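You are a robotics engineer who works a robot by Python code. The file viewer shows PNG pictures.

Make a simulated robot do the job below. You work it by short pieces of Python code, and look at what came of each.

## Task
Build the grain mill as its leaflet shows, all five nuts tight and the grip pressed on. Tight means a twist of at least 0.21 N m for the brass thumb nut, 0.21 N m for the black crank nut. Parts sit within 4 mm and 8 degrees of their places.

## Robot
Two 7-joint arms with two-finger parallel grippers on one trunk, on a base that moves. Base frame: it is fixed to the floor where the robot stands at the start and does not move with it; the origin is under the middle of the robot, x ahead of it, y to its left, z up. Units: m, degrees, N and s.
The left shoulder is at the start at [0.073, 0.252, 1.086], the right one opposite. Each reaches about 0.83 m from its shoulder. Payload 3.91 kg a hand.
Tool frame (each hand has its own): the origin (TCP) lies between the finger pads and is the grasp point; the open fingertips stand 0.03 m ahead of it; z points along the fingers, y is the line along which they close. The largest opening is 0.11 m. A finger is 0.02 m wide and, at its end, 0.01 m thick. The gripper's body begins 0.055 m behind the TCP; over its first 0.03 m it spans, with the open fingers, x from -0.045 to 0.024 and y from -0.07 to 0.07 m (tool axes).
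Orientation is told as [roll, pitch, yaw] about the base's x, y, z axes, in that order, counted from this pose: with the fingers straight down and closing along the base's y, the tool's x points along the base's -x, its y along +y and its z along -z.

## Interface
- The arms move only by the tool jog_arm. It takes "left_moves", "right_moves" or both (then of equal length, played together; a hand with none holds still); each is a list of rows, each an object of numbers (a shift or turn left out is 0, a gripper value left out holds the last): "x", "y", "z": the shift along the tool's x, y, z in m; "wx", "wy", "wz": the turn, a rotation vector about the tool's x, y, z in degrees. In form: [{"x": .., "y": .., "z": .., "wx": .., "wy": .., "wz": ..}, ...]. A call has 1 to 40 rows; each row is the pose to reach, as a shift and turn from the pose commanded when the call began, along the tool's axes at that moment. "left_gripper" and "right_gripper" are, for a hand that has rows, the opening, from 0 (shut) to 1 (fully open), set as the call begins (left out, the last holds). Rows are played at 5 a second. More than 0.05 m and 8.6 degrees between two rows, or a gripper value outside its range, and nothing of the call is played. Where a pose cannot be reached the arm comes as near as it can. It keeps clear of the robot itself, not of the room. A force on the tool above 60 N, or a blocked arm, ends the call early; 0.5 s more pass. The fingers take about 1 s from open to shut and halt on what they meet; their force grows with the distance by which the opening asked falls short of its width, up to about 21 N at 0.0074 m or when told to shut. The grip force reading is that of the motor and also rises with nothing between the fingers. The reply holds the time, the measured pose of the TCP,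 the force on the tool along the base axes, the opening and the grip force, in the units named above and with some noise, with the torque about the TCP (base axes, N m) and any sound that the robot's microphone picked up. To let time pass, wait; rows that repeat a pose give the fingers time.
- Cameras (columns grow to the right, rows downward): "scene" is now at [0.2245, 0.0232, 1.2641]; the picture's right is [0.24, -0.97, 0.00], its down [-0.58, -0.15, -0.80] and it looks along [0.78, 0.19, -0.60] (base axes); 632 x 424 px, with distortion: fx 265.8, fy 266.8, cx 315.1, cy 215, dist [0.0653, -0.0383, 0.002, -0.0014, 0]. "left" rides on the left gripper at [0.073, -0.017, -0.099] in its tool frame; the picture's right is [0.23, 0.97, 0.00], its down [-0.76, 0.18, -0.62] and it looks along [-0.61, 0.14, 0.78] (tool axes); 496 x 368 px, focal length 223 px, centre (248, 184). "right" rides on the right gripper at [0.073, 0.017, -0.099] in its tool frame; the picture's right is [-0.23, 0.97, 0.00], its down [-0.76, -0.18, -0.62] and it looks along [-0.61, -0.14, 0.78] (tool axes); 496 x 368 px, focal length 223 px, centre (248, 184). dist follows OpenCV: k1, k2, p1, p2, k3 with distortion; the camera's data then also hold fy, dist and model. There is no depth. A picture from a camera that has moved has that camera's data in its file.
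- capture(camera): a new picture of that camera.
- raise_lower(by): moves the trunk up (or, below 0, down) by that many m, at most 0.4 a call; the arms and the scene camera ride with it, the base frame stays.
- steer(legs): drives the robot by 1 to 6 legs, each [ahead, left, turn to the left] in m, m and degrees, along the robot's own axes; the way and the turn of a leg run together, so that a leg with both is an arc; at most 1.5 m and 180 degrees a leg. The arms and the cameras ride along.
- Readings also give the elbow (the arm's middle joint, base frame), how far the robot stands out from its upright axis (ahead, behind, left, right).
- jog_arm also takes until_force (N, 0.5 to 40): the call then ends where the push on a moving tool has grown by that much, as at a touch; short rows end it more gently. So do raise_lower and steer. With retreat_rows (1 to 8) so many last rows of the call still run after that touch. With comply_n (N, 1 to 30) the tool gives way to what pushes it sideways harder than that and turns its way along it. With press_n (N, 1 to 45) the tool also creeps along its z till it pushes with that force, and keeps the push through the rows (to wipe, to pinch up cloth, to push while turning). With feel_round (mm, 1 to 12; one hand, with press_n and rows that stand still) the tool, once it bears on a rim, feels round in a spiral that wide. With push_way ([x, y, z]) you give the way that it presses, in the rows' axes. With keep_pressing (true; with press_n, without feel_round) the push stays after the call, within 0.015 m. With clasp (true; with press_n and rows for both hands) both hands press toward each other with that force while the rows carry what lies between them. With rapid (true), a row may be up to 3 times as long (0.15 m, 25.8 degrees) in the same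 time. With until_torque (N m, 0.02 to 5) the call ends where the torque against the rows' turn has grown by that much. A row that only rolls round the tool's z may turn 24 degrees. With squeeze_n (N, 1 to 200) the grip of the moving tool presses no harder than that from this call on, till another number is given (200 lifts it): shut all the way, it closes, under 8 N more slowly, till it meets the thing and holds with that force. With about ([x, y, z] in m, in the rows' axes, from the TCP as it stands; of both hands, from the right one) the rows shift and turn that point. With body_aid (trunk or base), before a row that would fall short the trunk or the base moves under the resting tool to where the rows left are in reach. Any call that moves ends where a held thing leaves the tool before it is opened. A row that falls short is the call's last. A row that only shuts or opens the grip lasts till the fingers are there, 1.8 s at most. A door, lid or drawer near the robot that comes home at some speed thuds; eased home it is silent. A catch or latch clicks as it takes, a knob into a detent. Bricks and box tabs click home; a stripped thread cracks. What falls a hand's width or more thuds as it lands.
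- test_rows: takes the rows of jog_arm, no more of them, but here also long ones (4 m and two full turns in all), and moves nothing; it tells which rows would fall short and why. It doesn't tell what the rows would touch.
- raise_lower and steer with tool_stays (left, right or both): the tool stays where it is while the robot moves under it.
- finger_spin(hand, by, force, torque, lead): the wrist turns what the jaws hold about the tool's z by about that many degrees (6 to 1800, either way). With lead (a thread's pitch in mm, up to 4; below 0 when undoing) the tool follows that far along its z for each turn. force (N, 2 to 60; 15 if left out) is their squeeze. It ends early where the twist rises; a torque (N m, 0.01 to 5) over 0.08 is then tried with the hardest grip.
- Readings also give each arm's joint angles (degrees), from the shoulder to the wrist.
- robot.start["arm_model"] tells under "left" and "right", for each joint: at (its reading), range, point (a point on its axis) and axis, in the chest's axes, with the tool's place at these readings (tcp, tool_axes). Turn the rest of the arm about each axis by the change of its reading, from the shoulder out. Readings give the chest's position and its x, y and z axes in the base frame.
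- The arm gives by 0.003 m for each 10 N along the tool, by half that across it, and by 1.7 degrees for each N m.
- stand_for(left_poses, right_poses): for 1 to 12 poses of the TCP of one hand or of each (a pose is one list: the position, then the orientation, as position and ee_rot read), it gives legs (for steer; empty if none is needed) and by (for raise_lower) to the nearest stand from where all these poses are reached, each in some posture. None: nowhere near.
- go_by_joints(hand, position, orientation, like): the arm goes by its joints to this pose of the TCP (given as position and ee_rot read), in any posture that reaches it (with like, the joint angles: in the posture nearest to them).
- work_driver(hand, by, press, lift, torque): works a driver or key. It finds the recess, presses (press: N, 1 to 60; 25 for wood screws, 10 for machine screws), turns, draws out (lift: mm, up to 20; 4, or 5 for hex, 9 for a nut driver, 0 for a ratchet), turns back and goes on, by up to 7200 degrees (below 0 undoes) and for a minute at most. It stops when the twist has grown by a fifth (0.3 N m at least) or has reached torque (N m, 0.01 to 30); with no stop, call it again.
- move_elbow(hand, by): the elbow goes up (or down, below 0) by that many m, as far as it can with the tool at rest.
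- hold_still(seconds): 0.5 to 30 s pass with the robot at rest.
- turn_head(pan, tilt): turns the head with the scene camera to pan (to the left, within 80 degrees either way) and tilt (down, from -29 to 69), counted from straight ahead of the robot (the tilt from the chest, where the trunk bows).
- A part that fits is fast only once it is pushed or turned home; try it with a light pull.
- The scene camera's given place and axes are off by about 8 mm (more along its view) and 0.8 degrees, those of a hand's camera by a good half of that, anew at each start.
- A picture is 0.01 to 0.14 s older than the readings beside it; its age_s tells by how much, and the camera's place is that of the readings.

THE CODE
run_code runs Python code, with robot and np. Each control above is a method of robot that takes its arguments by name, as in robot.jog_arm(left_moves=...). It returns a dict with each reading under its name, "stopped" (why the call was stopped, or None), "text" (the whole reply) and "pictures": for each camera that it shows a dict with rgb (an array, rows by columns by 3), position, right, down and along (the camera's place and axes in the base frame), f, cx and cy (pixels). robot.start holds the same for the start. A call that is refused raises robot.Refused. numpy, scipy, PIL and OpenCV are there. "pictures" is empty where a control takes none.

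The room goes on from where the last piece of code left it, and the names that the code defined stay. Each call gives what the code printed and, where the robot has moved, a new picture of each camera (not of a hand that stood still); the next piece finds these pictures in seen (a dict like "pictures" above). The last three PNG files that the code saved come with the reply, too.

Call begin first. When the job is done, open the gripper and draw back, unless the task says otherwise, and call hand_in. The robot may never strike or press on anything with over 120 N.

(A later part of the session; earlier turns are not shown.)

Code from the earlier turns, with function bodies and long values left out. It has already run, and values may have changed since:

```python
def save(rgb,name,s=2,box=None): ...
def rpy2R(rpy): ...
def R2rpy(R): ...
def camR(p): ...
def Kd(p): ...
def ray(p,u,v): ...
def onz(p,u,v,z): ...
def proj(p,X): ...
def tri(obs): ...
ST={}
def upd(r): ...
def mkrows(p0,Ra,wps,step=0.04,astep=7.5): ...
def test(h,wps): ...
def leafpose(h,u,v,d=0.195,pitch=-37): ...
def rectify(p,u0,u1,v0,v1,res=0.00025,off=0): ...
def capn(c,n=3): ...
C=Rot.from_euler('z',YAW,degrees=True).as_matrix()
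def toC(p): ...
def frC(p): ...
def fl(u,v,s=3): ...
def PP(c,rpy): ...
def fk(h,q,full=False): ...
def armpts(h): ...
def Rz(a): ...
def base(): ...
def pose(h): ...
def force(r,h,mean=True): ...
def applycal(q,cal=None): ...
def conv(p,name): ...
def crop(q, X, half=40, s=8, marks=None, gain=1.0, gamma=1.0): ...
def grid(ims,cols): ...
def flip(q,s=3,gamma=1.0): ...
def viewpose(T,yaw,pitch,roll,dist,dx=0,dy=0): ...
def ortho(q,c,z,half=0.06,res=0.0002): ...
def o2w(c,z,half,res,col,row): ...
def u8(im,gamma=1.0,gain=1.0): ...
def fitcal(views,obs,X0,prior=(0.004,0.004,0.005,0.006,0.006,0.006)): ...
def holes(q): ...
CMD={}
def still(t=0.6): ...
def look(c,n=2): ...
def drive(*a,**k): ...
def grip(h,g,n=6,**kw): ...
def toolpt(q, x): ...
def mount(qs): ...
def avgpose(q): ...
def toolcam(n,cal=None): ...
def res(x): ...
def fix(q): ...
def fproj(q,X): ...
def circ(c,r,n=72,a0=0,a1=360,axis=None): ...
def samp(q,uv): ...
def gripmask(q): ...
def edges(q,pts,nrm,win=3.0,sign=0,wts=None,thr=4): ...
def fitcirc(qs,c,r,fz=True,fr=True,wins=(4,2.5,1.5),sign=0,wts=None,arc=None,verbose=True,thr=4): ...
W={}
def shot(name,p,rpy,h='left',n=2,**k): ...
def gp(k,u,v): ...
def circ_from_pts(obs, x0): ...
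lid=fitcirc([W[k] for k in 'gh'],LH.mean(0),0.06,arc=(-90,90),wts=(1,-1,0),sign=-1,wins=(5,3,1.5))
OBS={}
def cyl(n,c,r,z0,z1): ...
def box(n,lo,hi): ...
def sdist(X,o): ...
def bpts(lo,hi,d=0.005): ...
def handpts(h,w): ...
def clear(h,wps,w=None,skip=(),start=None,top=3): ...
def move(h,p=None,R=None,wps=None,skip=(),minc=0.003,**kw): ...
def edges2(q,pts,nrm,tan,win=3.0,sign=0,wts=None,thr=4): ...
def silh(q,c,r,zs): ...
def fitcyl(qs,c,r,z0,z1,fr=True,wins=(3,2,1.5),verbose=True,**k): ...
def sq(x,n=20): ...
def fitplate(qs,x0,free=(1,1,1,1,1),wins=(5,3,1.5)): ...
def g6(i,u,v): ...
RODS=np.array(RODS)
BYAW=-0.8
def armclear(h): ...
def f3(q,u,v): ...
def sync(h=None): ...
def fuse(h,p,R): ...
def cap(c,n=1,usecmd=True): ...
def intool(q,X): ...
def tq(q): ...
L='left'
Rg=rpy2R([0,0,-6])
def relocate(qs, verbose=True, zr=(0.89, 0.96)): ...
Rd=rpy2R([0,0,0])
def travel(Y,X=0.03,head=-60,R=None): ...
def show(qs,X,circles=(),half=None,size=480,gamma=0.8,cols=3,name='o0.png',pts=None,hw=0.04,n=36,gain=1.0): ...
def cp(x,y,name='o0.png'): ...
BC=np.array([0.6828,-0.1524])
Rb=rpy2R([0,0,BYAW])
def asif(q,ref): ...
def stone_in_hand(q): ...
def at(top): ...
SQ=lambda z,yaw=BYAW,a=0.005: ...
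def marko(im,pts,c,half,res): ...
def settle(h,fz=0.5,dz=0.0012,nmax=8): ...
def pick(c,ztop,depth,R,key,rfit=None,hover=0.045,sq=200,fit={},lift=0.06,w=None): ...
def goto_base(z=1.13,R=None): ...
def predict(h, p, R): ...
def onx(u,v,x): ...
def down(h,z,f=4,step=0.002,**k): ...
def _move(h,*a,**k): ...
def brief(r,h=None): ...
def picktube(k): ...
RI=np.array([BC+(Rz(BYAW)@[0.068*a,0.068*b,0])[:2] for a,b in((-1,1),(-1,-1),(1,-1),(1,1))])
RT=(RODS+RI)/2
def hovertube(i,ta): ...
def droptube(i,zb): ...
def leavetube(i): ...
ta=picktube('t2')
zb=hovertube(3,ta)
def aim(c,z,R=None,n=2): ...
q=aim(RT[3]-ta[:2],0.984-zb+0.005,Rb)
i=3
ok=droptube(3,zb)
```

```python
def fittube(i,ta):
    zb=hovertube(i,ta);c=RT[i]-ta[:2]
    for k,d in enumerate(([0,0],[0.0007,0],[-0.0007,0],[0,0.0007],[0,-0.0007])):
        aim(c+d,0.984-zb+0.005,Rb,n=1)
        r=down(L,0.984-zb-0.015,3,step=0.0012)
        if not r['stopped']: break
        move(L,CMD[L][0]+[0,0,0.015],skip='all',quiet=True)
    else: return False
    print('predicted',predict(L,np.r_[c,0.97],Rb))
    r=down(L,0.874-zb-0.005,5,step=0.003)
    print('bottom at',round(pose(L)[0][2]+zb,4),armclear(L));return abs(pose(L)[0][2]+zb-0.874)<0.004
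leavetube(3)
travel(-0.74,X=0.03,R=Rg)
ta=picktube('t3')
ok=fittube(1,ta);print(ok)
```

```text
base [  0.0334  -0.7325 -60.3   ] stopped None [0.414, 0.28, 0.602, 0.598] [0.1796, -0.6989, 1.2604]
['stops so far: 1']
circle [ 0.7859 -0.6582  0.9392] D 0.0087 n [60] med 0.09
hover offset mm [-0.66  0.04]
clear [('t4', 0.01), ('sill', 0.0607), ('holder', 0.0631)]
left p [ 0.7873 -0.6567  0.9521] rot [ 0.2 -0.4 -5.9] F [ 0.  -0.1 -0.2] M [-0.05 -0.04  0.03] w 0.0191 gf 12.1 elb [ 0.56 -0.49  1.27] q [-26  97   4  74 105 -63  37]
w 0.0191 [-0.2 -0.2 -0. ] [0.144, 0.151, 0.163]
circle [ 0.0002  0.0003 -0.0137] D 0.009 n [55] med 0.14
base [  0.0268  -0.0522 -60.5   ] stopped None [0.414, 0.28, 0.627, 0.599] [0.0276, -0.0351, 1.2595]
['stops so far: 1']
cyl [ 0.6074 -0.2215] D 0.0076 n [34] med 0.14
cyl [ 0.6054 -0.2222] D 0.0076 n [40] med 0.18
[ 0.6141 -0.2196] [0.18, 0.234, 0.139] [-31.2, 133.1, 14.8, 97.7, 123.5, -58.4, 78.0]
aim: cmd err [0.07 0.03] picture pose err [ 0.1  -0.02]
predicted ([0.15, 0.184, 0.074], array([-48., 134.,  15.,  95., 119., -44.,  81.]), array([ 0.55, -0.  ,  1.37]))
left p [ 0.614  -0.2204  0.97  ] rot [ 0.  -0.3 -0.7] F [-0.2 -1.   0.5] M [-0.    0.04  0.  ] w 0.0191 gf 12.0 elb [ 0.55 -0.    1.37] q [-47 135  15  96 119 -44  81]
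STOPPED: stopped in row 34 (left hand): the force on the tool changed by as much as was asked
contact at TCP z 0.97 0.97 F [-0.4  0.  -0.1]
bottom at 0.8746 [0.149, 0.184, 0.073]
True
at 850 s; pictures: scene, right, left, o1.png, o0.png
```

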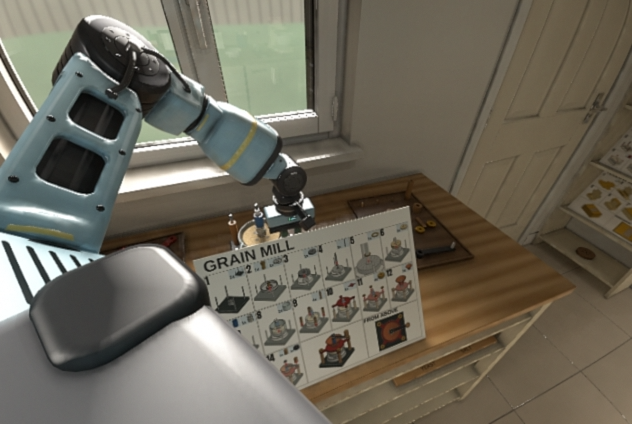

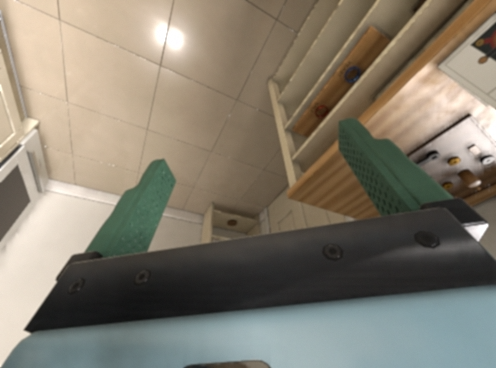

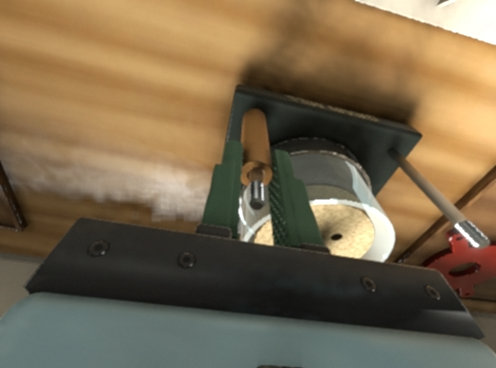

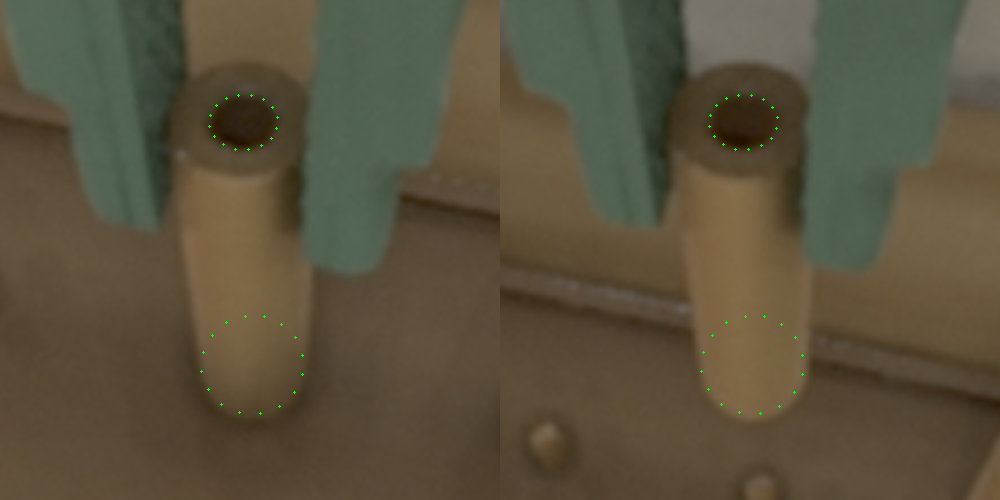

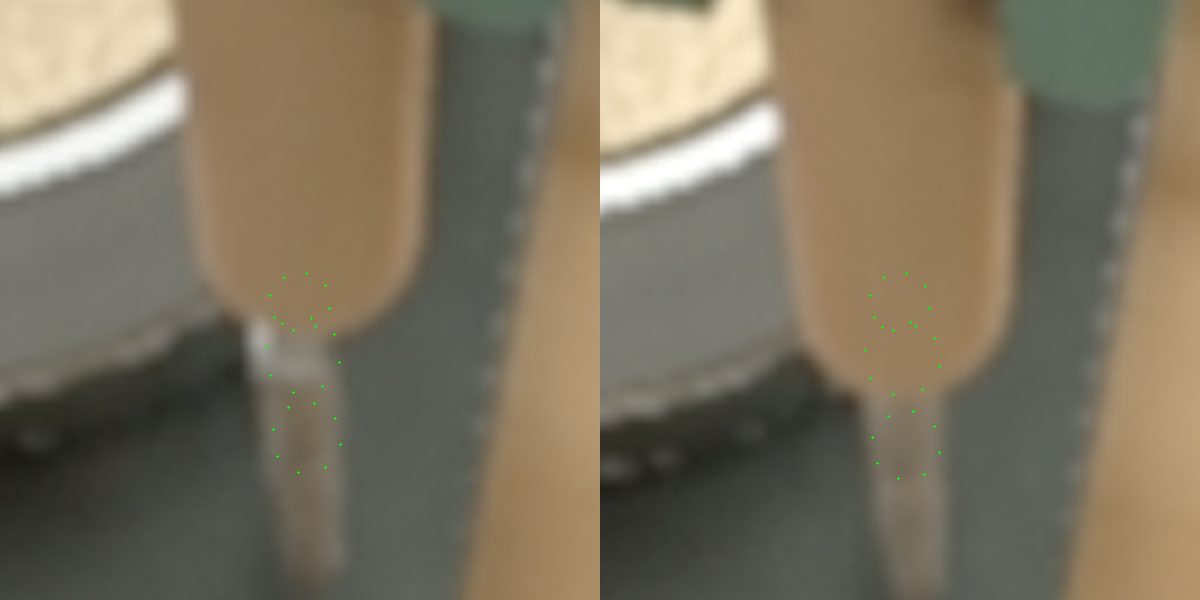

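```python
leavetube(1)
travel(-0.74,X=0.03,R=Rg)
ta=picktube('t4')
ok=fittube(0,ta);print(ok)
```

```text
base [  0.0206  -0.735  -60.6   ] stopped None [0.471, 0.28, 0.58, 0.599] [0.173, -0.6989, 1.2604]
['stops so far: 1']
circle [ 0.7795 -0.7177  0.9392] D 0.0088 n [60] med 0.16
hover offset mm [-0.61  0.23]
clear [('holder', 0.0604), ('counter', 0.0642), ('sill', 0.0886)]
left p [ 0.7805 -0.7179  0.953 ] rot [ 0.1  0.1 -6. ] F [ 0.  -0.2 -0.1] M [-0.02  0.    0.04] w 0.0194 gf 12.4 elb [ 0.57 -0.56  1.3 ] q [-46 109  13  71 119 -56  38]
w 0.0194 [-0.  -0.1 -0.5] [0.155, 0.163, 0.175]
circle [-0.0007  0.0001 -0.0141] D 0.0089 n [54] med 0.16
base [  0.0357  -0.0501 -60.4   ] stopped None [0.416, 0.28, 0.624, 0.6] [0.0357, -0.032, 1.259]
['stops so far: 1']
cyl [ 0.6041 -0.0872] D 0.0076 n [17] med 0.08
cyl [ 0.6082 -0.0857] D 0.0076 n [38] med 0.18
[ 0.6161 -0.0834] [0.187, 0.26, 0.142] [6.5, 113.2, -12.9, 115.4, 106.4, -68.2, 79.4]
aim: cmd err [0.25 0.24] picture pose err [0.68 0.74]
predicted ([0.163, 0.212, 0.077], array([-16., 106.,  -5., 113.,  93., -57.,  85.]), array([0.57, 0.17, 1.33]))
left p [ 0.6165 -0.0839  0.9724] rot [-0.1 -0.3 -0.9] F [0.3 1.1 0.1] M [ 0.03 -0.09  0.  ] w 0.0194 gf 12.1 elb [0.57 0.17 1.32] q [-19 105  -2 113  92 -58  85]
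STOPPED: stopped in row 34 (left hand): the force on the tool changed by as much as was asked
contact at TCP z 0.9724 0.9723 F [-0.8  0.7 -0.2]
bottom at 0.8765 [0.165, 0.211, 0.077]
True
at 896 s; pictures: scene, right, left, o1.png, o0.png
```

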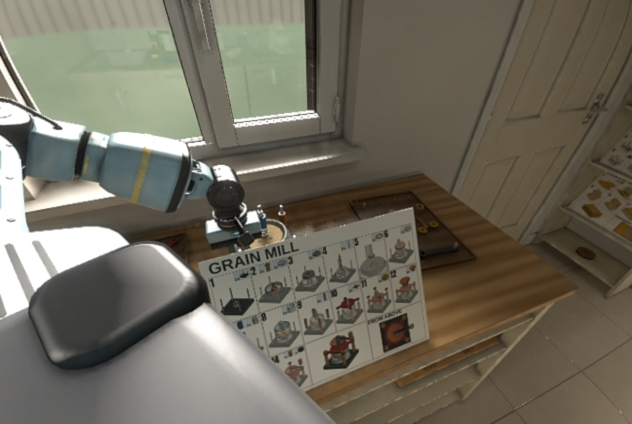

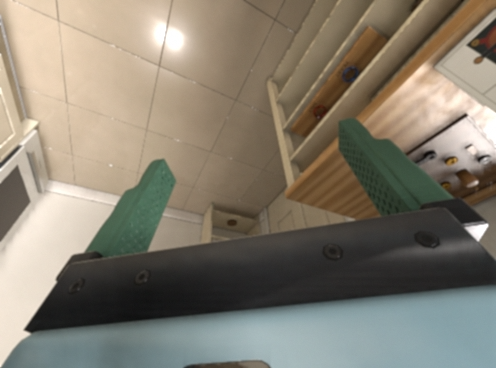

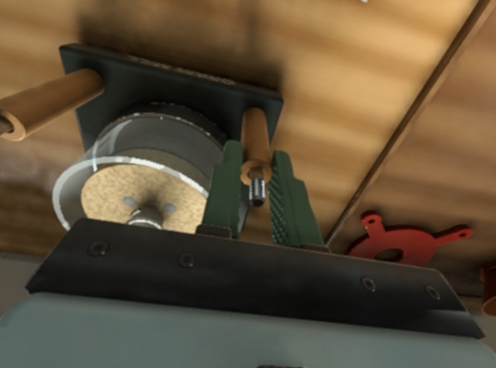

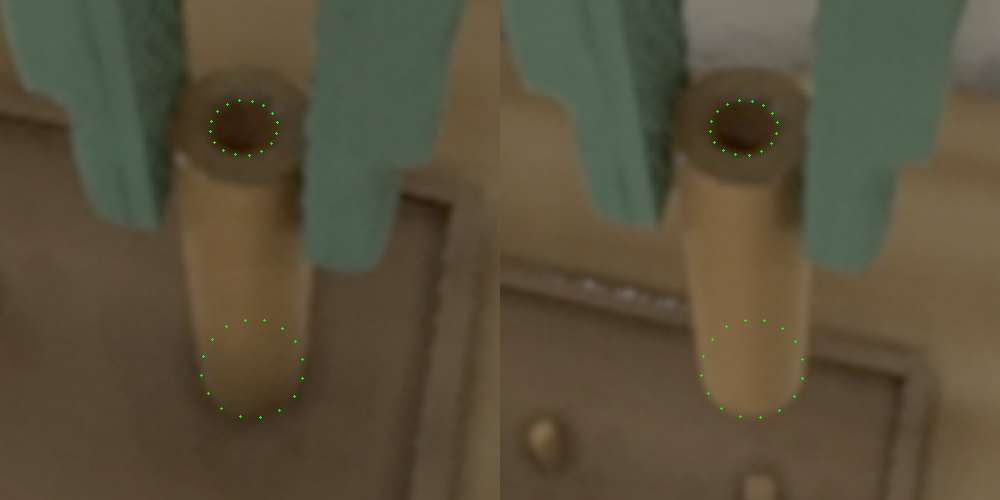

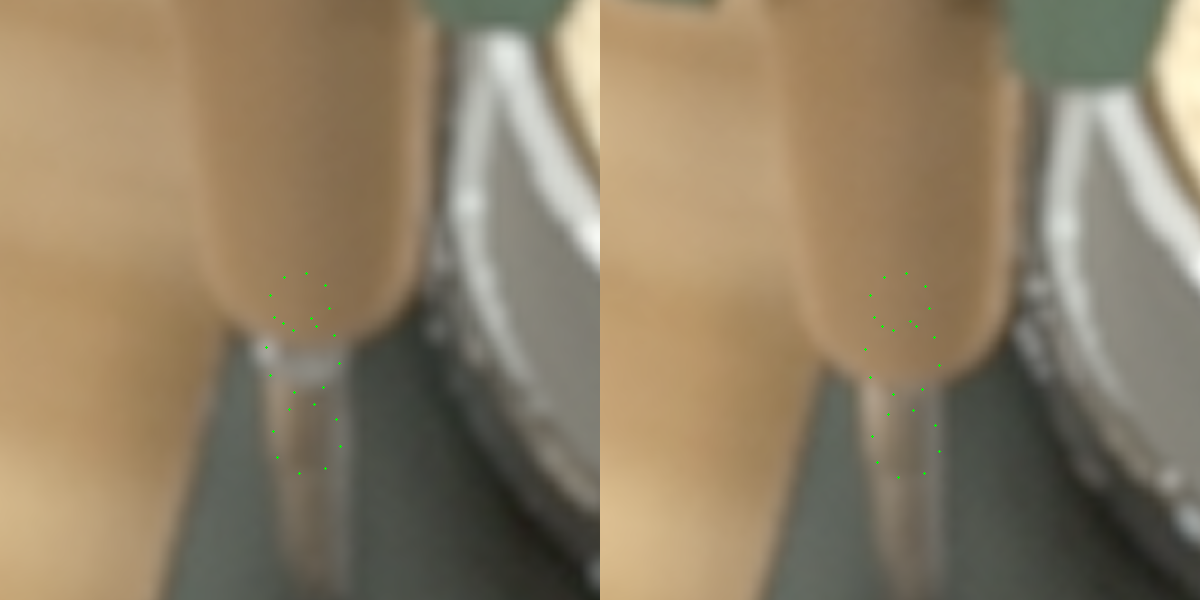

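```python
leavetube(0)
move(L,wps=[([0.66,0.05,1.12],Rd),([0.74,0.167,1.02],Rd)],quiet=True,grip=0.9)
l0=shot('l0',[0.77,0.167,1.0],[0,0,0],n=3)
l1=shot('l1',[0.735,0.22,0.945],[0,0,-45],n=3)
l2=shot('l2',[0.78,0.19,0.99],[0,0,-90],n=3)
l3=shot('l3',[0.735,0.115,0.955],[0,0,40],n=3)
lv=[l0,l1,l2,l3,W['g'],W['h']]
lid=fitcirc(lv,lid[0],0.0647,arc=(-90,90),wts=(1,-1,0),sign=-1,wins=(3,1.5))
save(grid([u8(ortho(q,lid[0],lid[0][2],0.1,0.0003),0.7) for q in lv[:4]],2),'o0.png',1)
```

```text
circle [0.7892 0.1671 0.8671] D 0.1279 n [49, 49, 50, 49, 49, 51] med 0.32
at 913 s; pictures: scene, left, o0.png
```

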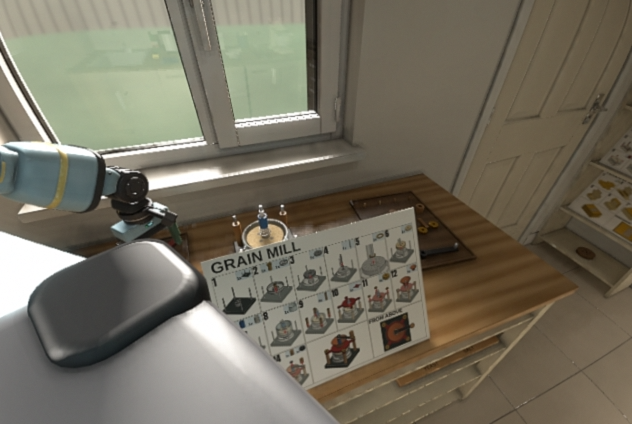

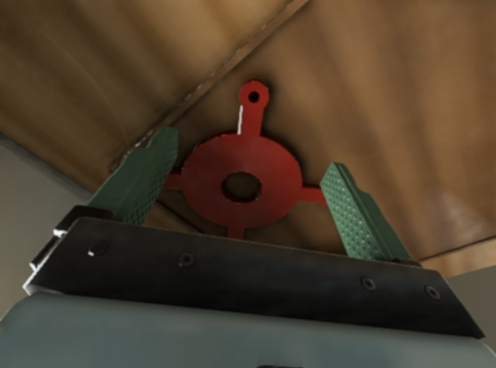

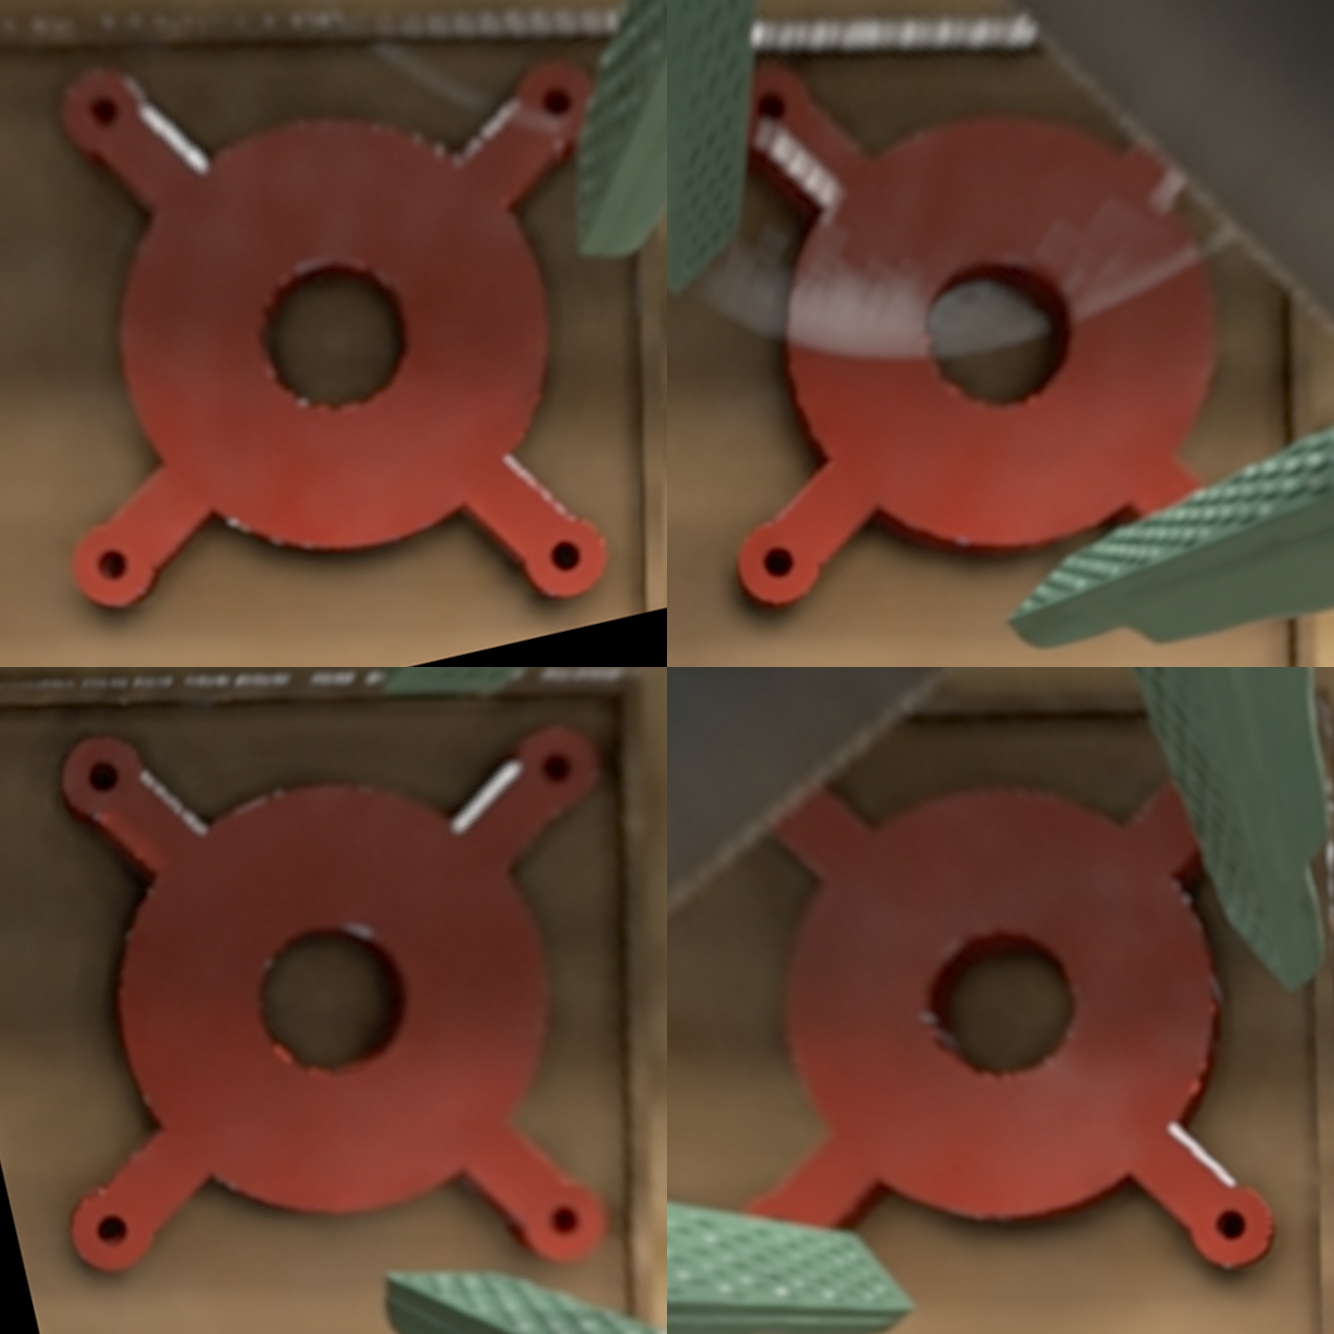

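```python
LH=[]
for a,b in((-1,1),(-1,-1),(1,-1),(1,1)):
    LH.append(fitcirc(lv,lid[0]+Rz(1.1)@[0.068*a,0.068*b,0],0.0045,fz=False,wins=(2.5,1.5),sign=1,wts=(1,0,0))[0])
LH=np.array(LH);lc=LH.mean(0);d=LH-lc;lyaw=np.mean(np.degrees(np.arctan2(d[:,1],d[:,0]))%90-45);print(lc,lyaw,np.linalg.norm(d,axis=1))
Rl=rpy2R([0,0,-45+lyaw]);pg=lc[:2]+(Rz(135+lyaw)@[0.0762,0,0])[:2]
grip(L,0.32,n=4)
move(L,[pg[0],pg[1],0.95],Rl,quiet=True)
q=aim(pg,0.915,Rl,n=1)
h=fitcirc([q],LH[0],0.0045,fz=False,wins=(2.5,1.5),sign=1,wts=(1,0,0));print((h[0]-LH[0])*1000)
pg=pg+0.6*(h[0]-LH[0])[:2]
move(L,[pg[0],pg[1],0.902],Rl,skip='all',quiet=True)
r=down(L,0.883,3,step=0.0012)
move(L,CMD[L][0]+[0,0,0.0008],skip='all',quiet=True)
r=grip(L,0.0,squeeze_n=200);brief(r,L);qg=look(L,3);OBS.pop('lid')
move(L,CMD[L][0]+[0,0,0.009],skip='all',step=0.002,quiet=True);r=still(1.0);brief(r,L);q=look(L,3)
save(np.hstack([flip(qg,1.5,0.7),flip(q,1.5,0.7)]),'o0.png',1)
```

```text
circle [0.7203 0.2335 0.8671] D 0.0086 n [60, 60, 59, 0, 37, 60] med 0.25
circle [0.7222 0.0977 0.8671] D 0.0084 n [60, 0, 60, 60, 60, 59] med 0.46
circle [0.8587 0.1002 0.8671] D 0.008 n [60, 0, 60, 0, 60, 60] med 0.28
circle [0.8565 0.236  0.8671] D 0.0085 n [60, 60, 60, 0, 59, 60] med 0.37
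[0.7894 0.1669 0.8671] 0.9605056278393072 [0.096  0.0964 0.0962 0.0963]
aim: cmd err [0.18 0.15] picture pose err [0.1  0.24]
circle [0.72   0.2335 0.8671] D 0.009 n [60] med 0.1
[-0.3062 -0.0333  0.    ]
left p [0.7344 0.2186 0.889 ] rot [  0.1  -0.1 -44.1] F [ 0.3  0.5 -0.4] M [ 0.   -0.03 -0.05] w 0.0349 gf 0.1 elb [0.52 0.27 1.3 ] q [ 48 104 -97  79 120 -42 -24]
STOPPED: stopped in row 15 (left hand): the force on the tool changed by as much as was asked
contact at TCP z 0.889 0.8898 F [ 0.1  0.1 -0.5]
left p [0.7342 0.2205 0.8878] rot [ -0.1  -0.7 -43.9] F [0.  0.2 0.1] M [ 0.04 -0.04  0.03] w 0.0199 gf 20.7 elb [0.52 0.27 1.3 ] q [ 48 104 -97  79 121 -41 -25]
left p [0.7348 0.2206 0.8958] rot [ -0.1  -0.2 -44.2] F [-0.1 -0.3 -2.7] M [ 0.07  0.07 -0.01] w 0.0199 gf 21.1 elb [0.52 0.27 1.3 ] q [ 48 105 -96  79 120 -42 -24]
at 931 s; pictures: scene, left, o0.png
```

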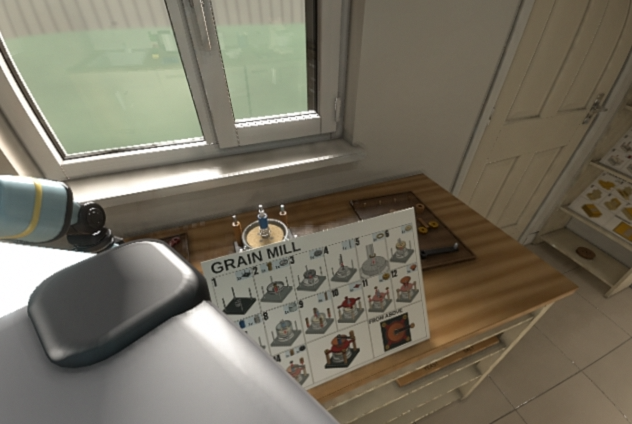

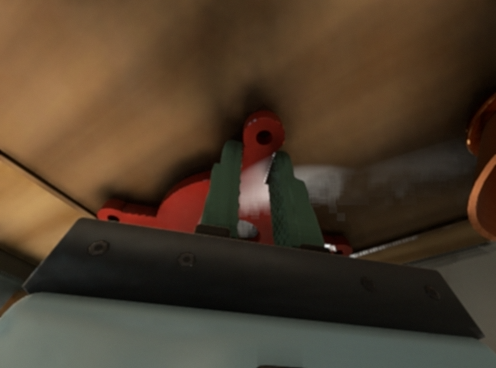

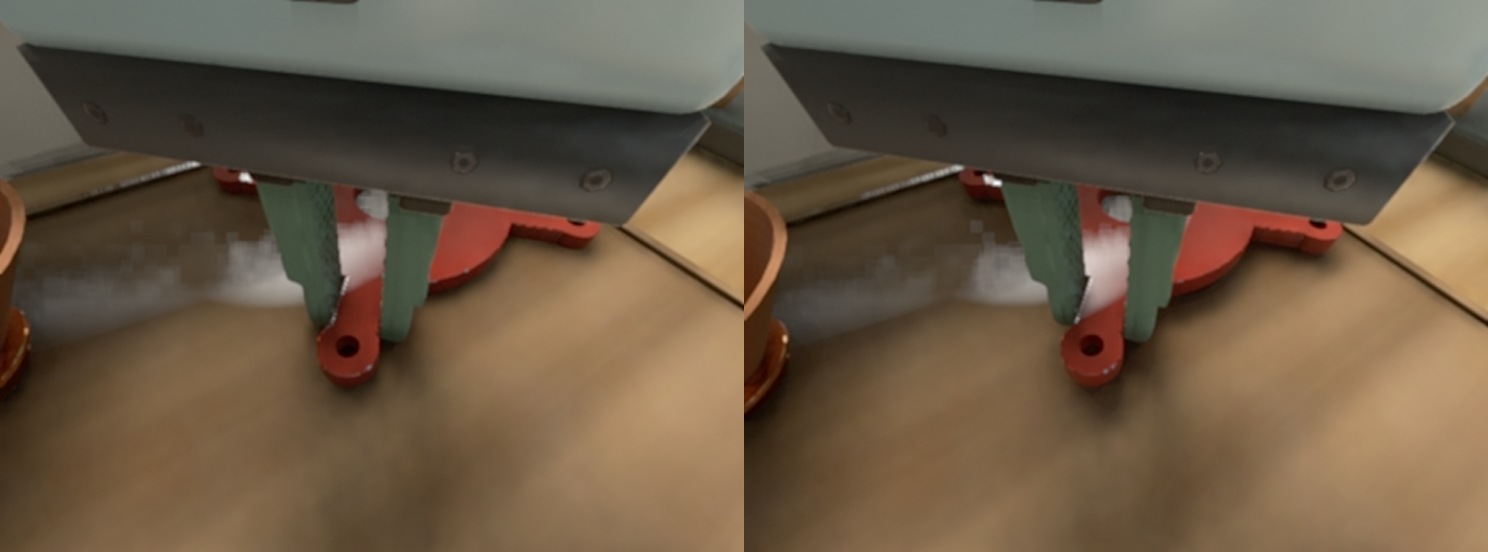

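```python
def mom(h,n=3):
    Ms=[];Fs=[]
    for i in range(n):
        r=still(0.5);Ms.append(C.T@np.array(r[h+'_moment']));Fs.append(force(r,h))
    R=CMD[h][1];return np.mean(Fs,0).round(2),(R.T@np.mean(Ms,0)).round(3)
print(mom(L))
move(L,CMD[L][0]+[0,0,0.010],skip='all',step=0.002,quiet=True);print(mom(L));q2=look(L,3)
show([tq(qg),tq(q),tq(q2)],[0.076,-0.08,-0.022],hw=0.04,size=490,gamma=0.6)
```

```text
(array([ 0.11, -0.17, -2.57]), array([0.02, 0.07, 0.04]))
(array([-0.03,  0.2 , -3.17]), array([-0.005,  0.151, -0.047]))
at 936 s; pictures: scene, left, o0.png
```

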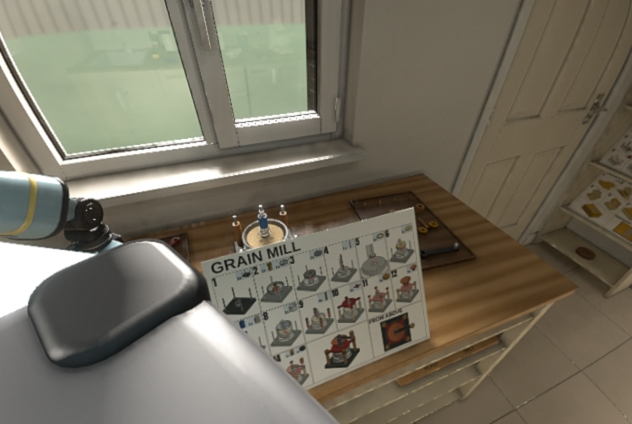

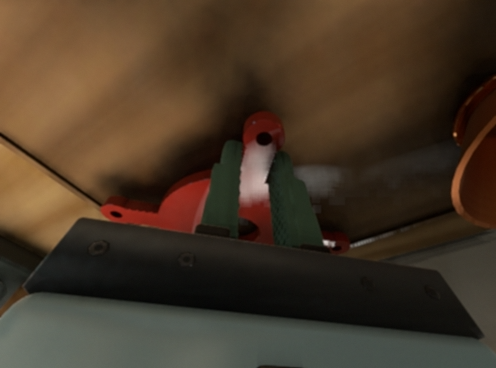

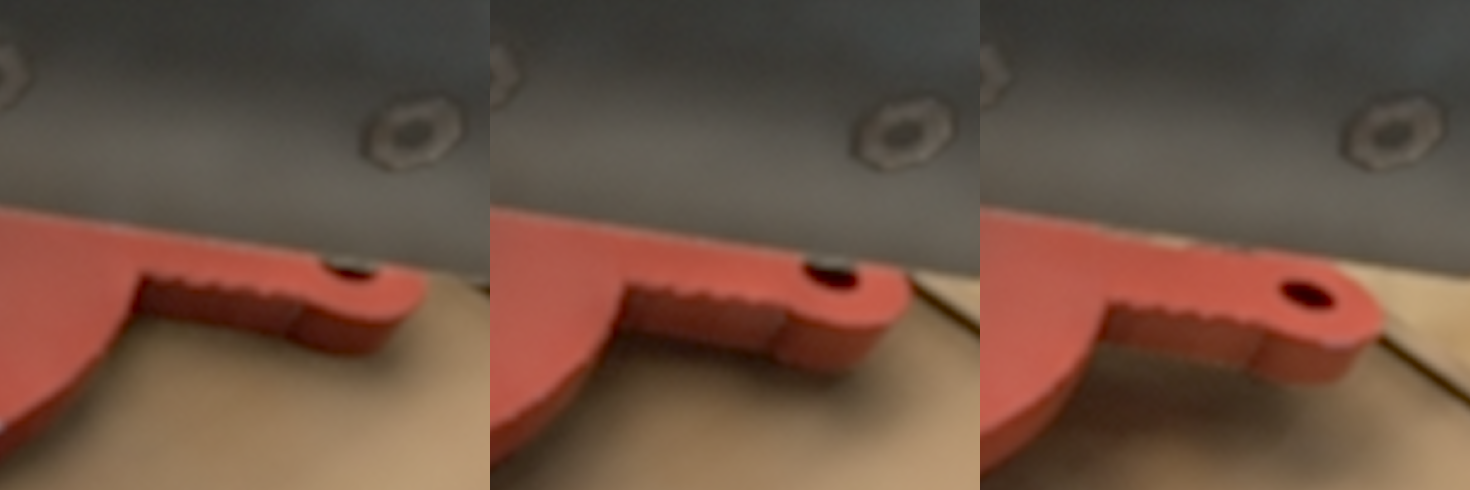

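```python
qs=[q2]
for k in range(2):
    move(L,CMD[L][0]+[0,0,0.010],skip='all',step=0.002,quiet=True);print(mom(L),ST['left_gripper_width']);qs.append(look(L,3))
still(4);print(mom(L));qs.append(look(L,3))
show([tq(x) for x in qs],[0.076,-0.08,-0.028],hw=0.04,size=370,gamma=0.6,cols=4)
```

```text
(array([-0.02,  0.12, -3.13]), array([0.031, 0.141, 0.023])) 0.0199
(array([ 0.03,  0.06, -3.46]), array([0.006, 0.188, 0.036])) 0.0199
(array([-0.39,  0.05, -2.96]), array([0.007, 0.152, 0.013]))
at 950 s; pictures: scene, left, o0.png
```

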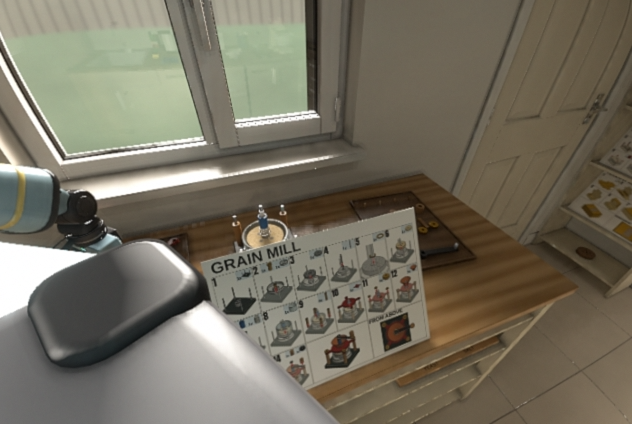

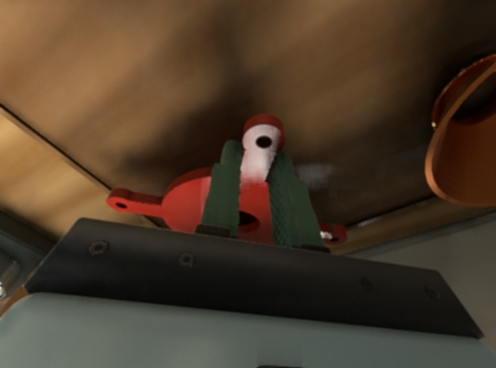

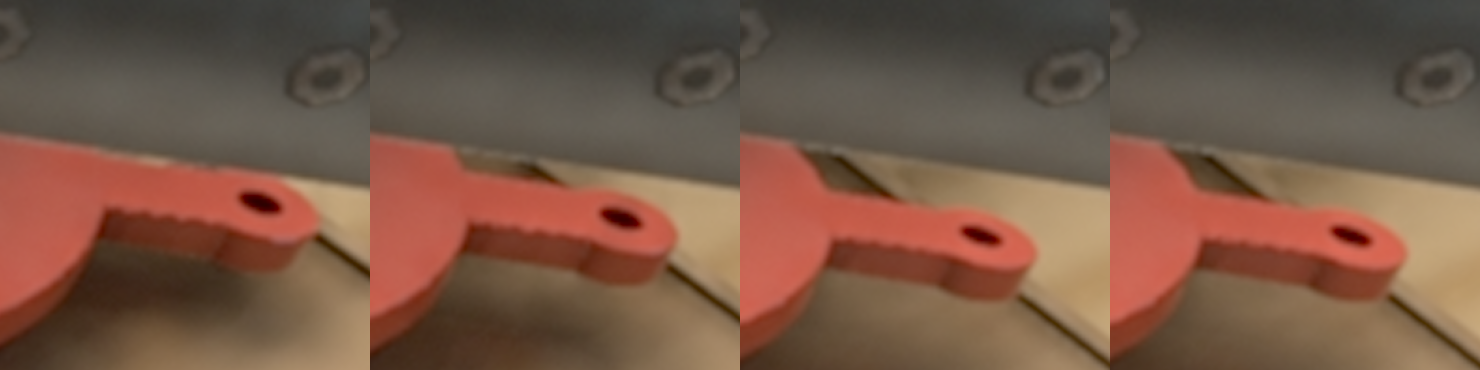

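```python
p=CMD[L][0].copy()
move(L,[p[0],p[1],0.8945],skip='all',step=0.002,quiet=True);print(mom(L,1))
r=down(L,0.886,8,step=0.001);print(mom(L,1))
grip(L,0.23,n=4)
move(L,[p[0],p[1],0.93],skip='all',quiet=True,step=0.01);q=look(L,3)
h=fitcirc([q],LH[0],0.0045,fz=False,wins=(4,2.5,1.5),sign=1,wts=(1,0,0));print((h[0]-LH[0])*1000)
ld=fitcirc([q],lid[0],0.064,fz=False,fr=False,arc=(-150,150),wts=(1,-1,0),sign=-1,wins=(3,1.5))
save(flip(q,2,0.7),'o0.png',1)
```

```text
(array([-0.28,  0.53, -1.04]), array([-0.004, -0.161,  0.03 ]))
(array([-1.13,  0.22,  4.58]), array([ 0.051, -0.089,  0.05 ]))
circle [0.7204 0.2348 0.8671] D 0.0088 n [60] med 0.08
[0.0502 1.3024 0.    ]
circle [0.7895 0.1682 0.8671] D 0.128 n [18] med 0.2
at 961 s; pictures: scene, right, left, o0.png
```

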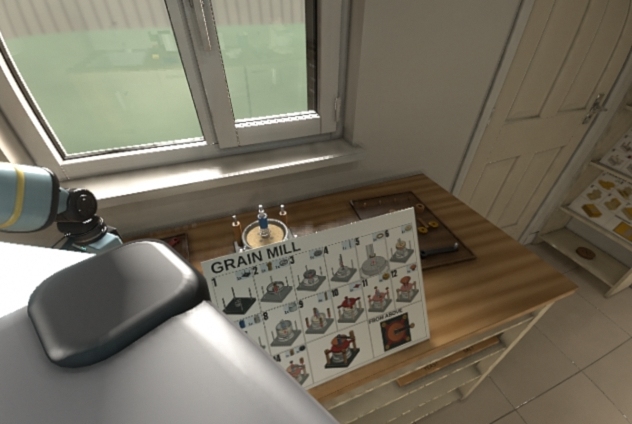

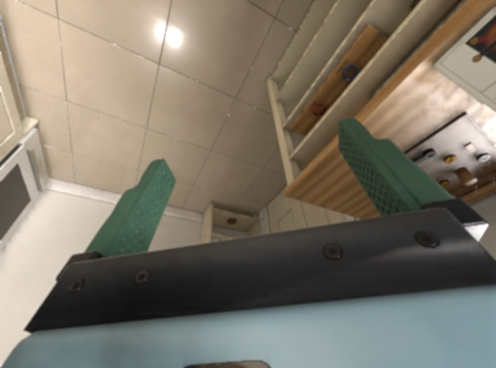

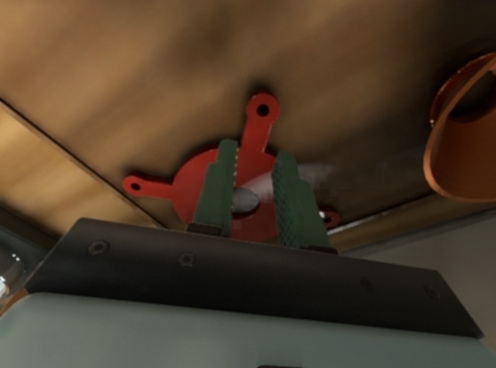

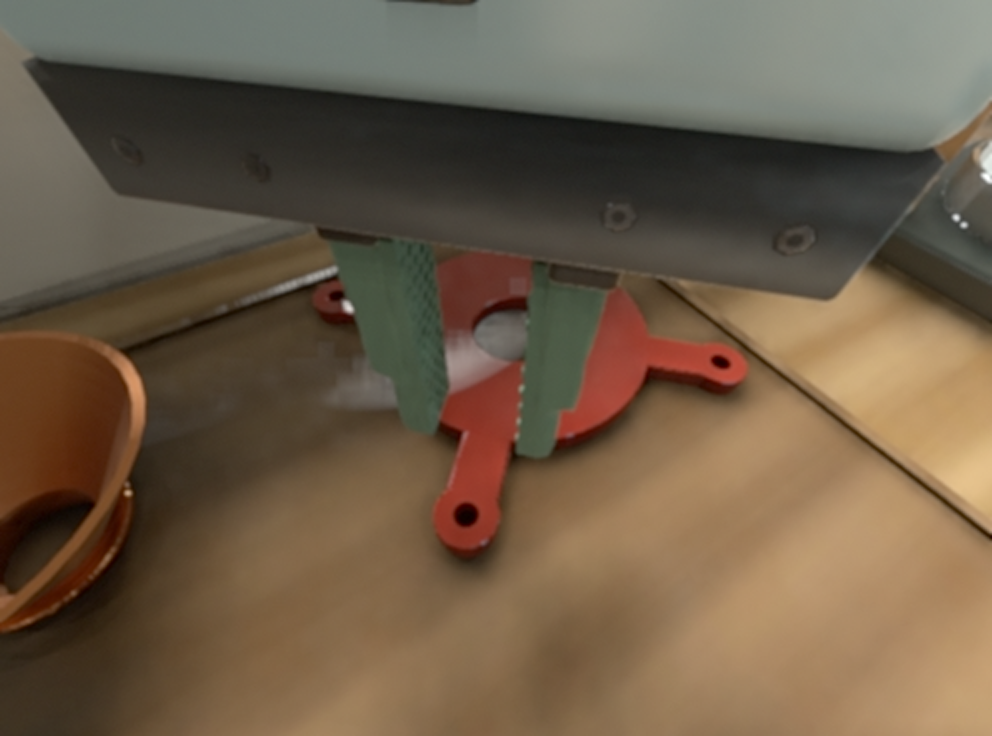

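```python
lc=np.r_[0.5*(ld[0][:2]+lc[:2]+(h[0]-LH[0])[:2]),0.8671];u=Rz(135+lyaw)@np.array([1.,0,0])
pg=lc[:2]+0.0765*u[:2]
move(L,[pg[0],pg[1],0.902],Rl,skip='all',quiet=True,step=0.01)
r=down(L,0.883,3,step=0.0012)
move(L,CMD[L][0]+[0,0,0.0008],skip='all',quiet=True)
grip(L,0.195,n=4);print(ST['left_gripper_width'])
r=move(L,CMD[L][0]-0.0055*u,skip='all',step=0.0007,hold=2)
r=grip(L,0.0,squeeze_n=200);brief(r,L);qg=look(L,3)
qs=[qg]
for dz in(0.007,0.008,0.01):
    move(L,CMD[L][0]+[0,0,dz],skip='all',step=0.002,quiet=True);print(mom(L),pose(L)[0][2]);qs.append(look(L,3))
show([tq(x) for x in qs],[0.076,-0.08,-0.028],hw=0.04,size=370,gamma=0.6,cols=4)
```

```text
left p [0.7342 0.2209 0.89  ] rot [  0.   -0.1 -44. ] F [ 0.1 -0.7 -0.8] M [-0.01 -0.02  0.01] w 0.0258 gf 0.0 elb [0.53 0.27 1.3 ] q [ 48 104 -97  78 121 -42 -25]
STOPPED: stopped in row 14 (left hand): the force on the tool changed by as much as was asked
contact at TCP z 0.89 0.8898 F [ 0.3  0.1 -0.1]
0.0218
left p [0.7374 0.2166 0.8903] rot [ -0.1  -0.2 -44.1] F [-0.6  0.6  0.4] M [-0.03 -0.06 -0.02] w 0.0217 gf 0.2 elb [0.52 0.27 1.3 ] q [ 48 104 -96  78 121 -42 -24]
left p [0.7385 0.2161 0.8918] rot [ -0.1  -0.2 -44.1] F [ 0.3 -0.2  2. ] M [ 0.02  0.06 -0.02] w 0.0197 gf 21.4 elb [0.52 0.27 1.3 ] q [ 48 104 -96  78 121 -42 -24]
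(array([-0.06,  0.13, -3.67]), array([-0.001,  0.177, -0.013])) 0.8964
(array([ 0.2 , -0.26, -3.33]), array([0.017, 0.13 , 0.033])) 0.9055
(array([-0.32, -0.1 , -3.21]), array([-0.014,  0.181, -0.007])) 0.9175
at 983 s; pictures: scene, left, o0.png
```

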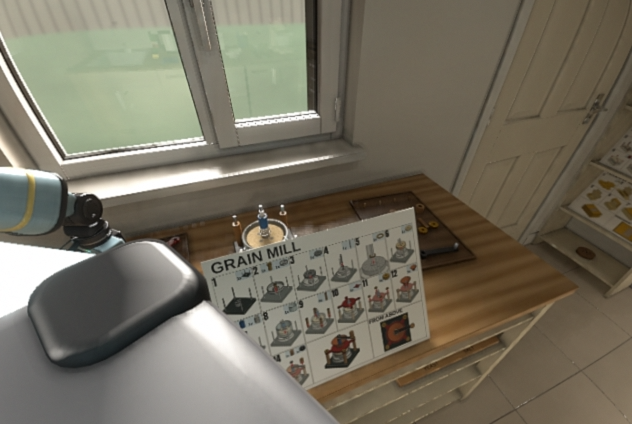

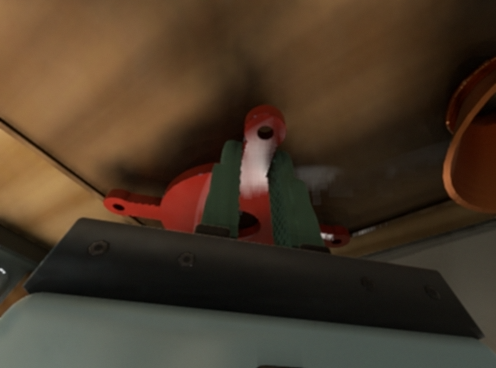

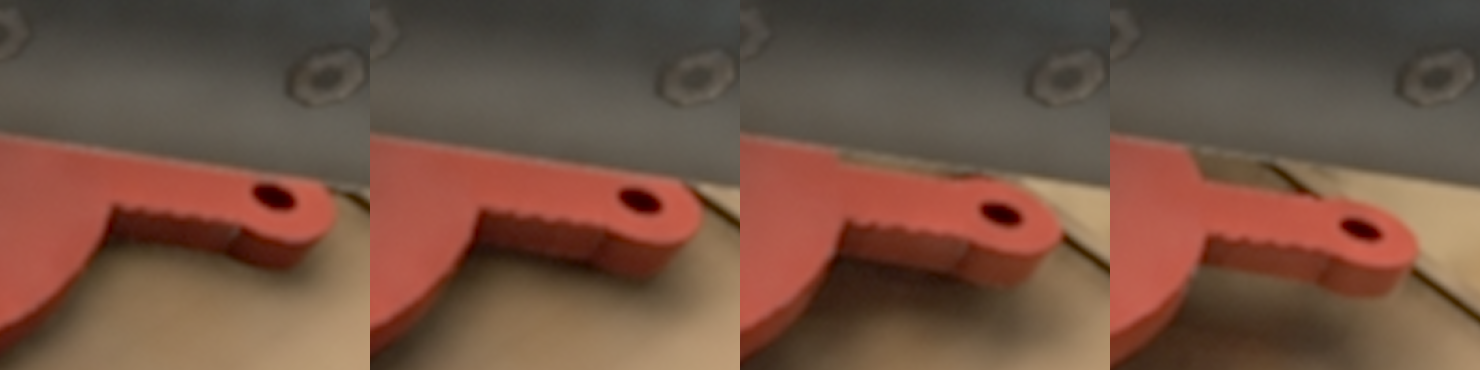

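```python
p=CMD[L][0].copy()
move(L,[p[0],p[1],0.8945],skip='all',step=0.002,quiet=True)
r=down(L,0.886,6,step=0.001)
grip(L,0.26,n=4)
move(L,[p[0],p[1],0.94],skip='all',quiet=True,step=0.01)
grip(L,0.9,n=3)
def fitlid(qs,c,yaw,z,first=6):
    ld=fitcirc(qs,np.r_[c[:2],z],0.064,fz=False,fr=False,arc=(-150,150),wts=(1,-1,0),sign=-1,wins=(first,3,1.5))
    Hs=[];ok=[]
    for a,b in((-1,1),(-1,-1),(1,-1),(1,1)):
        Hs.append(fitcirc(qs,ld[0]+Rz(yaw)@[0.068*a,0.068*b,0],0.0043,fz=False,fr=False,wins=(4,2.5,1.5),sign=1,wts=(1,0,0))[0])
    Hs=np.array(Hs);c=Hs.mean(0);d=Hs-c;an=np.degrees(np.arctan2(d[:,1],d[:,0]))%90-45;print('lid',c,an.round(2),np.linalg.norm(d,axis=1))
    return c,an.mean(),Hs
l0=shot('l0',[0.77,0.167,1.0],[0,0,0],n=3)
lc,lyaw,LH=fitlid([l0],lc,lyaw,0.8671)
cyl('lid',lc,0.11,0.85,0.868)
e0=shot('e0',[0.44,0.27,1.02],[0,0,0],n=2)
e1=shot('e1',[0.37,0.30,0.98],[0,0,-90],n=2)
save(np.hstack([flip(e0,1.5,0.8),flip(e1,1.5,0.8)]),'o0.png',1)
save(u8(ortho(e1,[0.37,0.27],0.854,0.14,0.0004),0.8),'o1.png',1)
brief(still(),L)
```

```text
left p [0.7395 0.2169 0.8917] rot [ -0.1   0.2 -44. ] F [ 0.7 -0.6 -2.2] M [-0.09 -0.07  0.02] w 0.0197 gf 21.1 elb [0.53 0.27 1.3 ] q [ 47 104 -95  78 121 -43 -24]
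STOPPED: stopped in row 6 (left hand): the force on the tool changed by as much as was asked
contact at TCP z 0.8917 0.8933 F [-0.3 -0.5 -2.9]
circle [0.7907 0.1672 0.8671] D 0.128 n [49] med 0.18
circle [0.7215 0.2341 0.8671] D 0.0086 n [60] med 0.1
circle [0.7241 0.098  0.8671] D 0.0086 n [60] med 0.12
circle [0.8601 0.1006 0.8671] D 0.0086 n [60] med 0.2
circle [0.8578 0.2365 0.8671] D 0.0086 n [60] med 0.25
lid [0.7908 0.1673 0.8671] [1.1  1.07 1.07 0.95] [0.0963 0.0962 0.0961 0.0963]
left p [0.3696 0.2999 0.9822] rot [ -0.1  -0.2 -89.9] F [-0.1  0.3  0. ] M [0.02 0.01 0.04] w 0.0983 gf 0.1 elb [0.49 0.23 1.45] q [   8  129 -125  141  105   26  -70]
at 1002 s; pictures: scene, left, o0.png, o1.png
```

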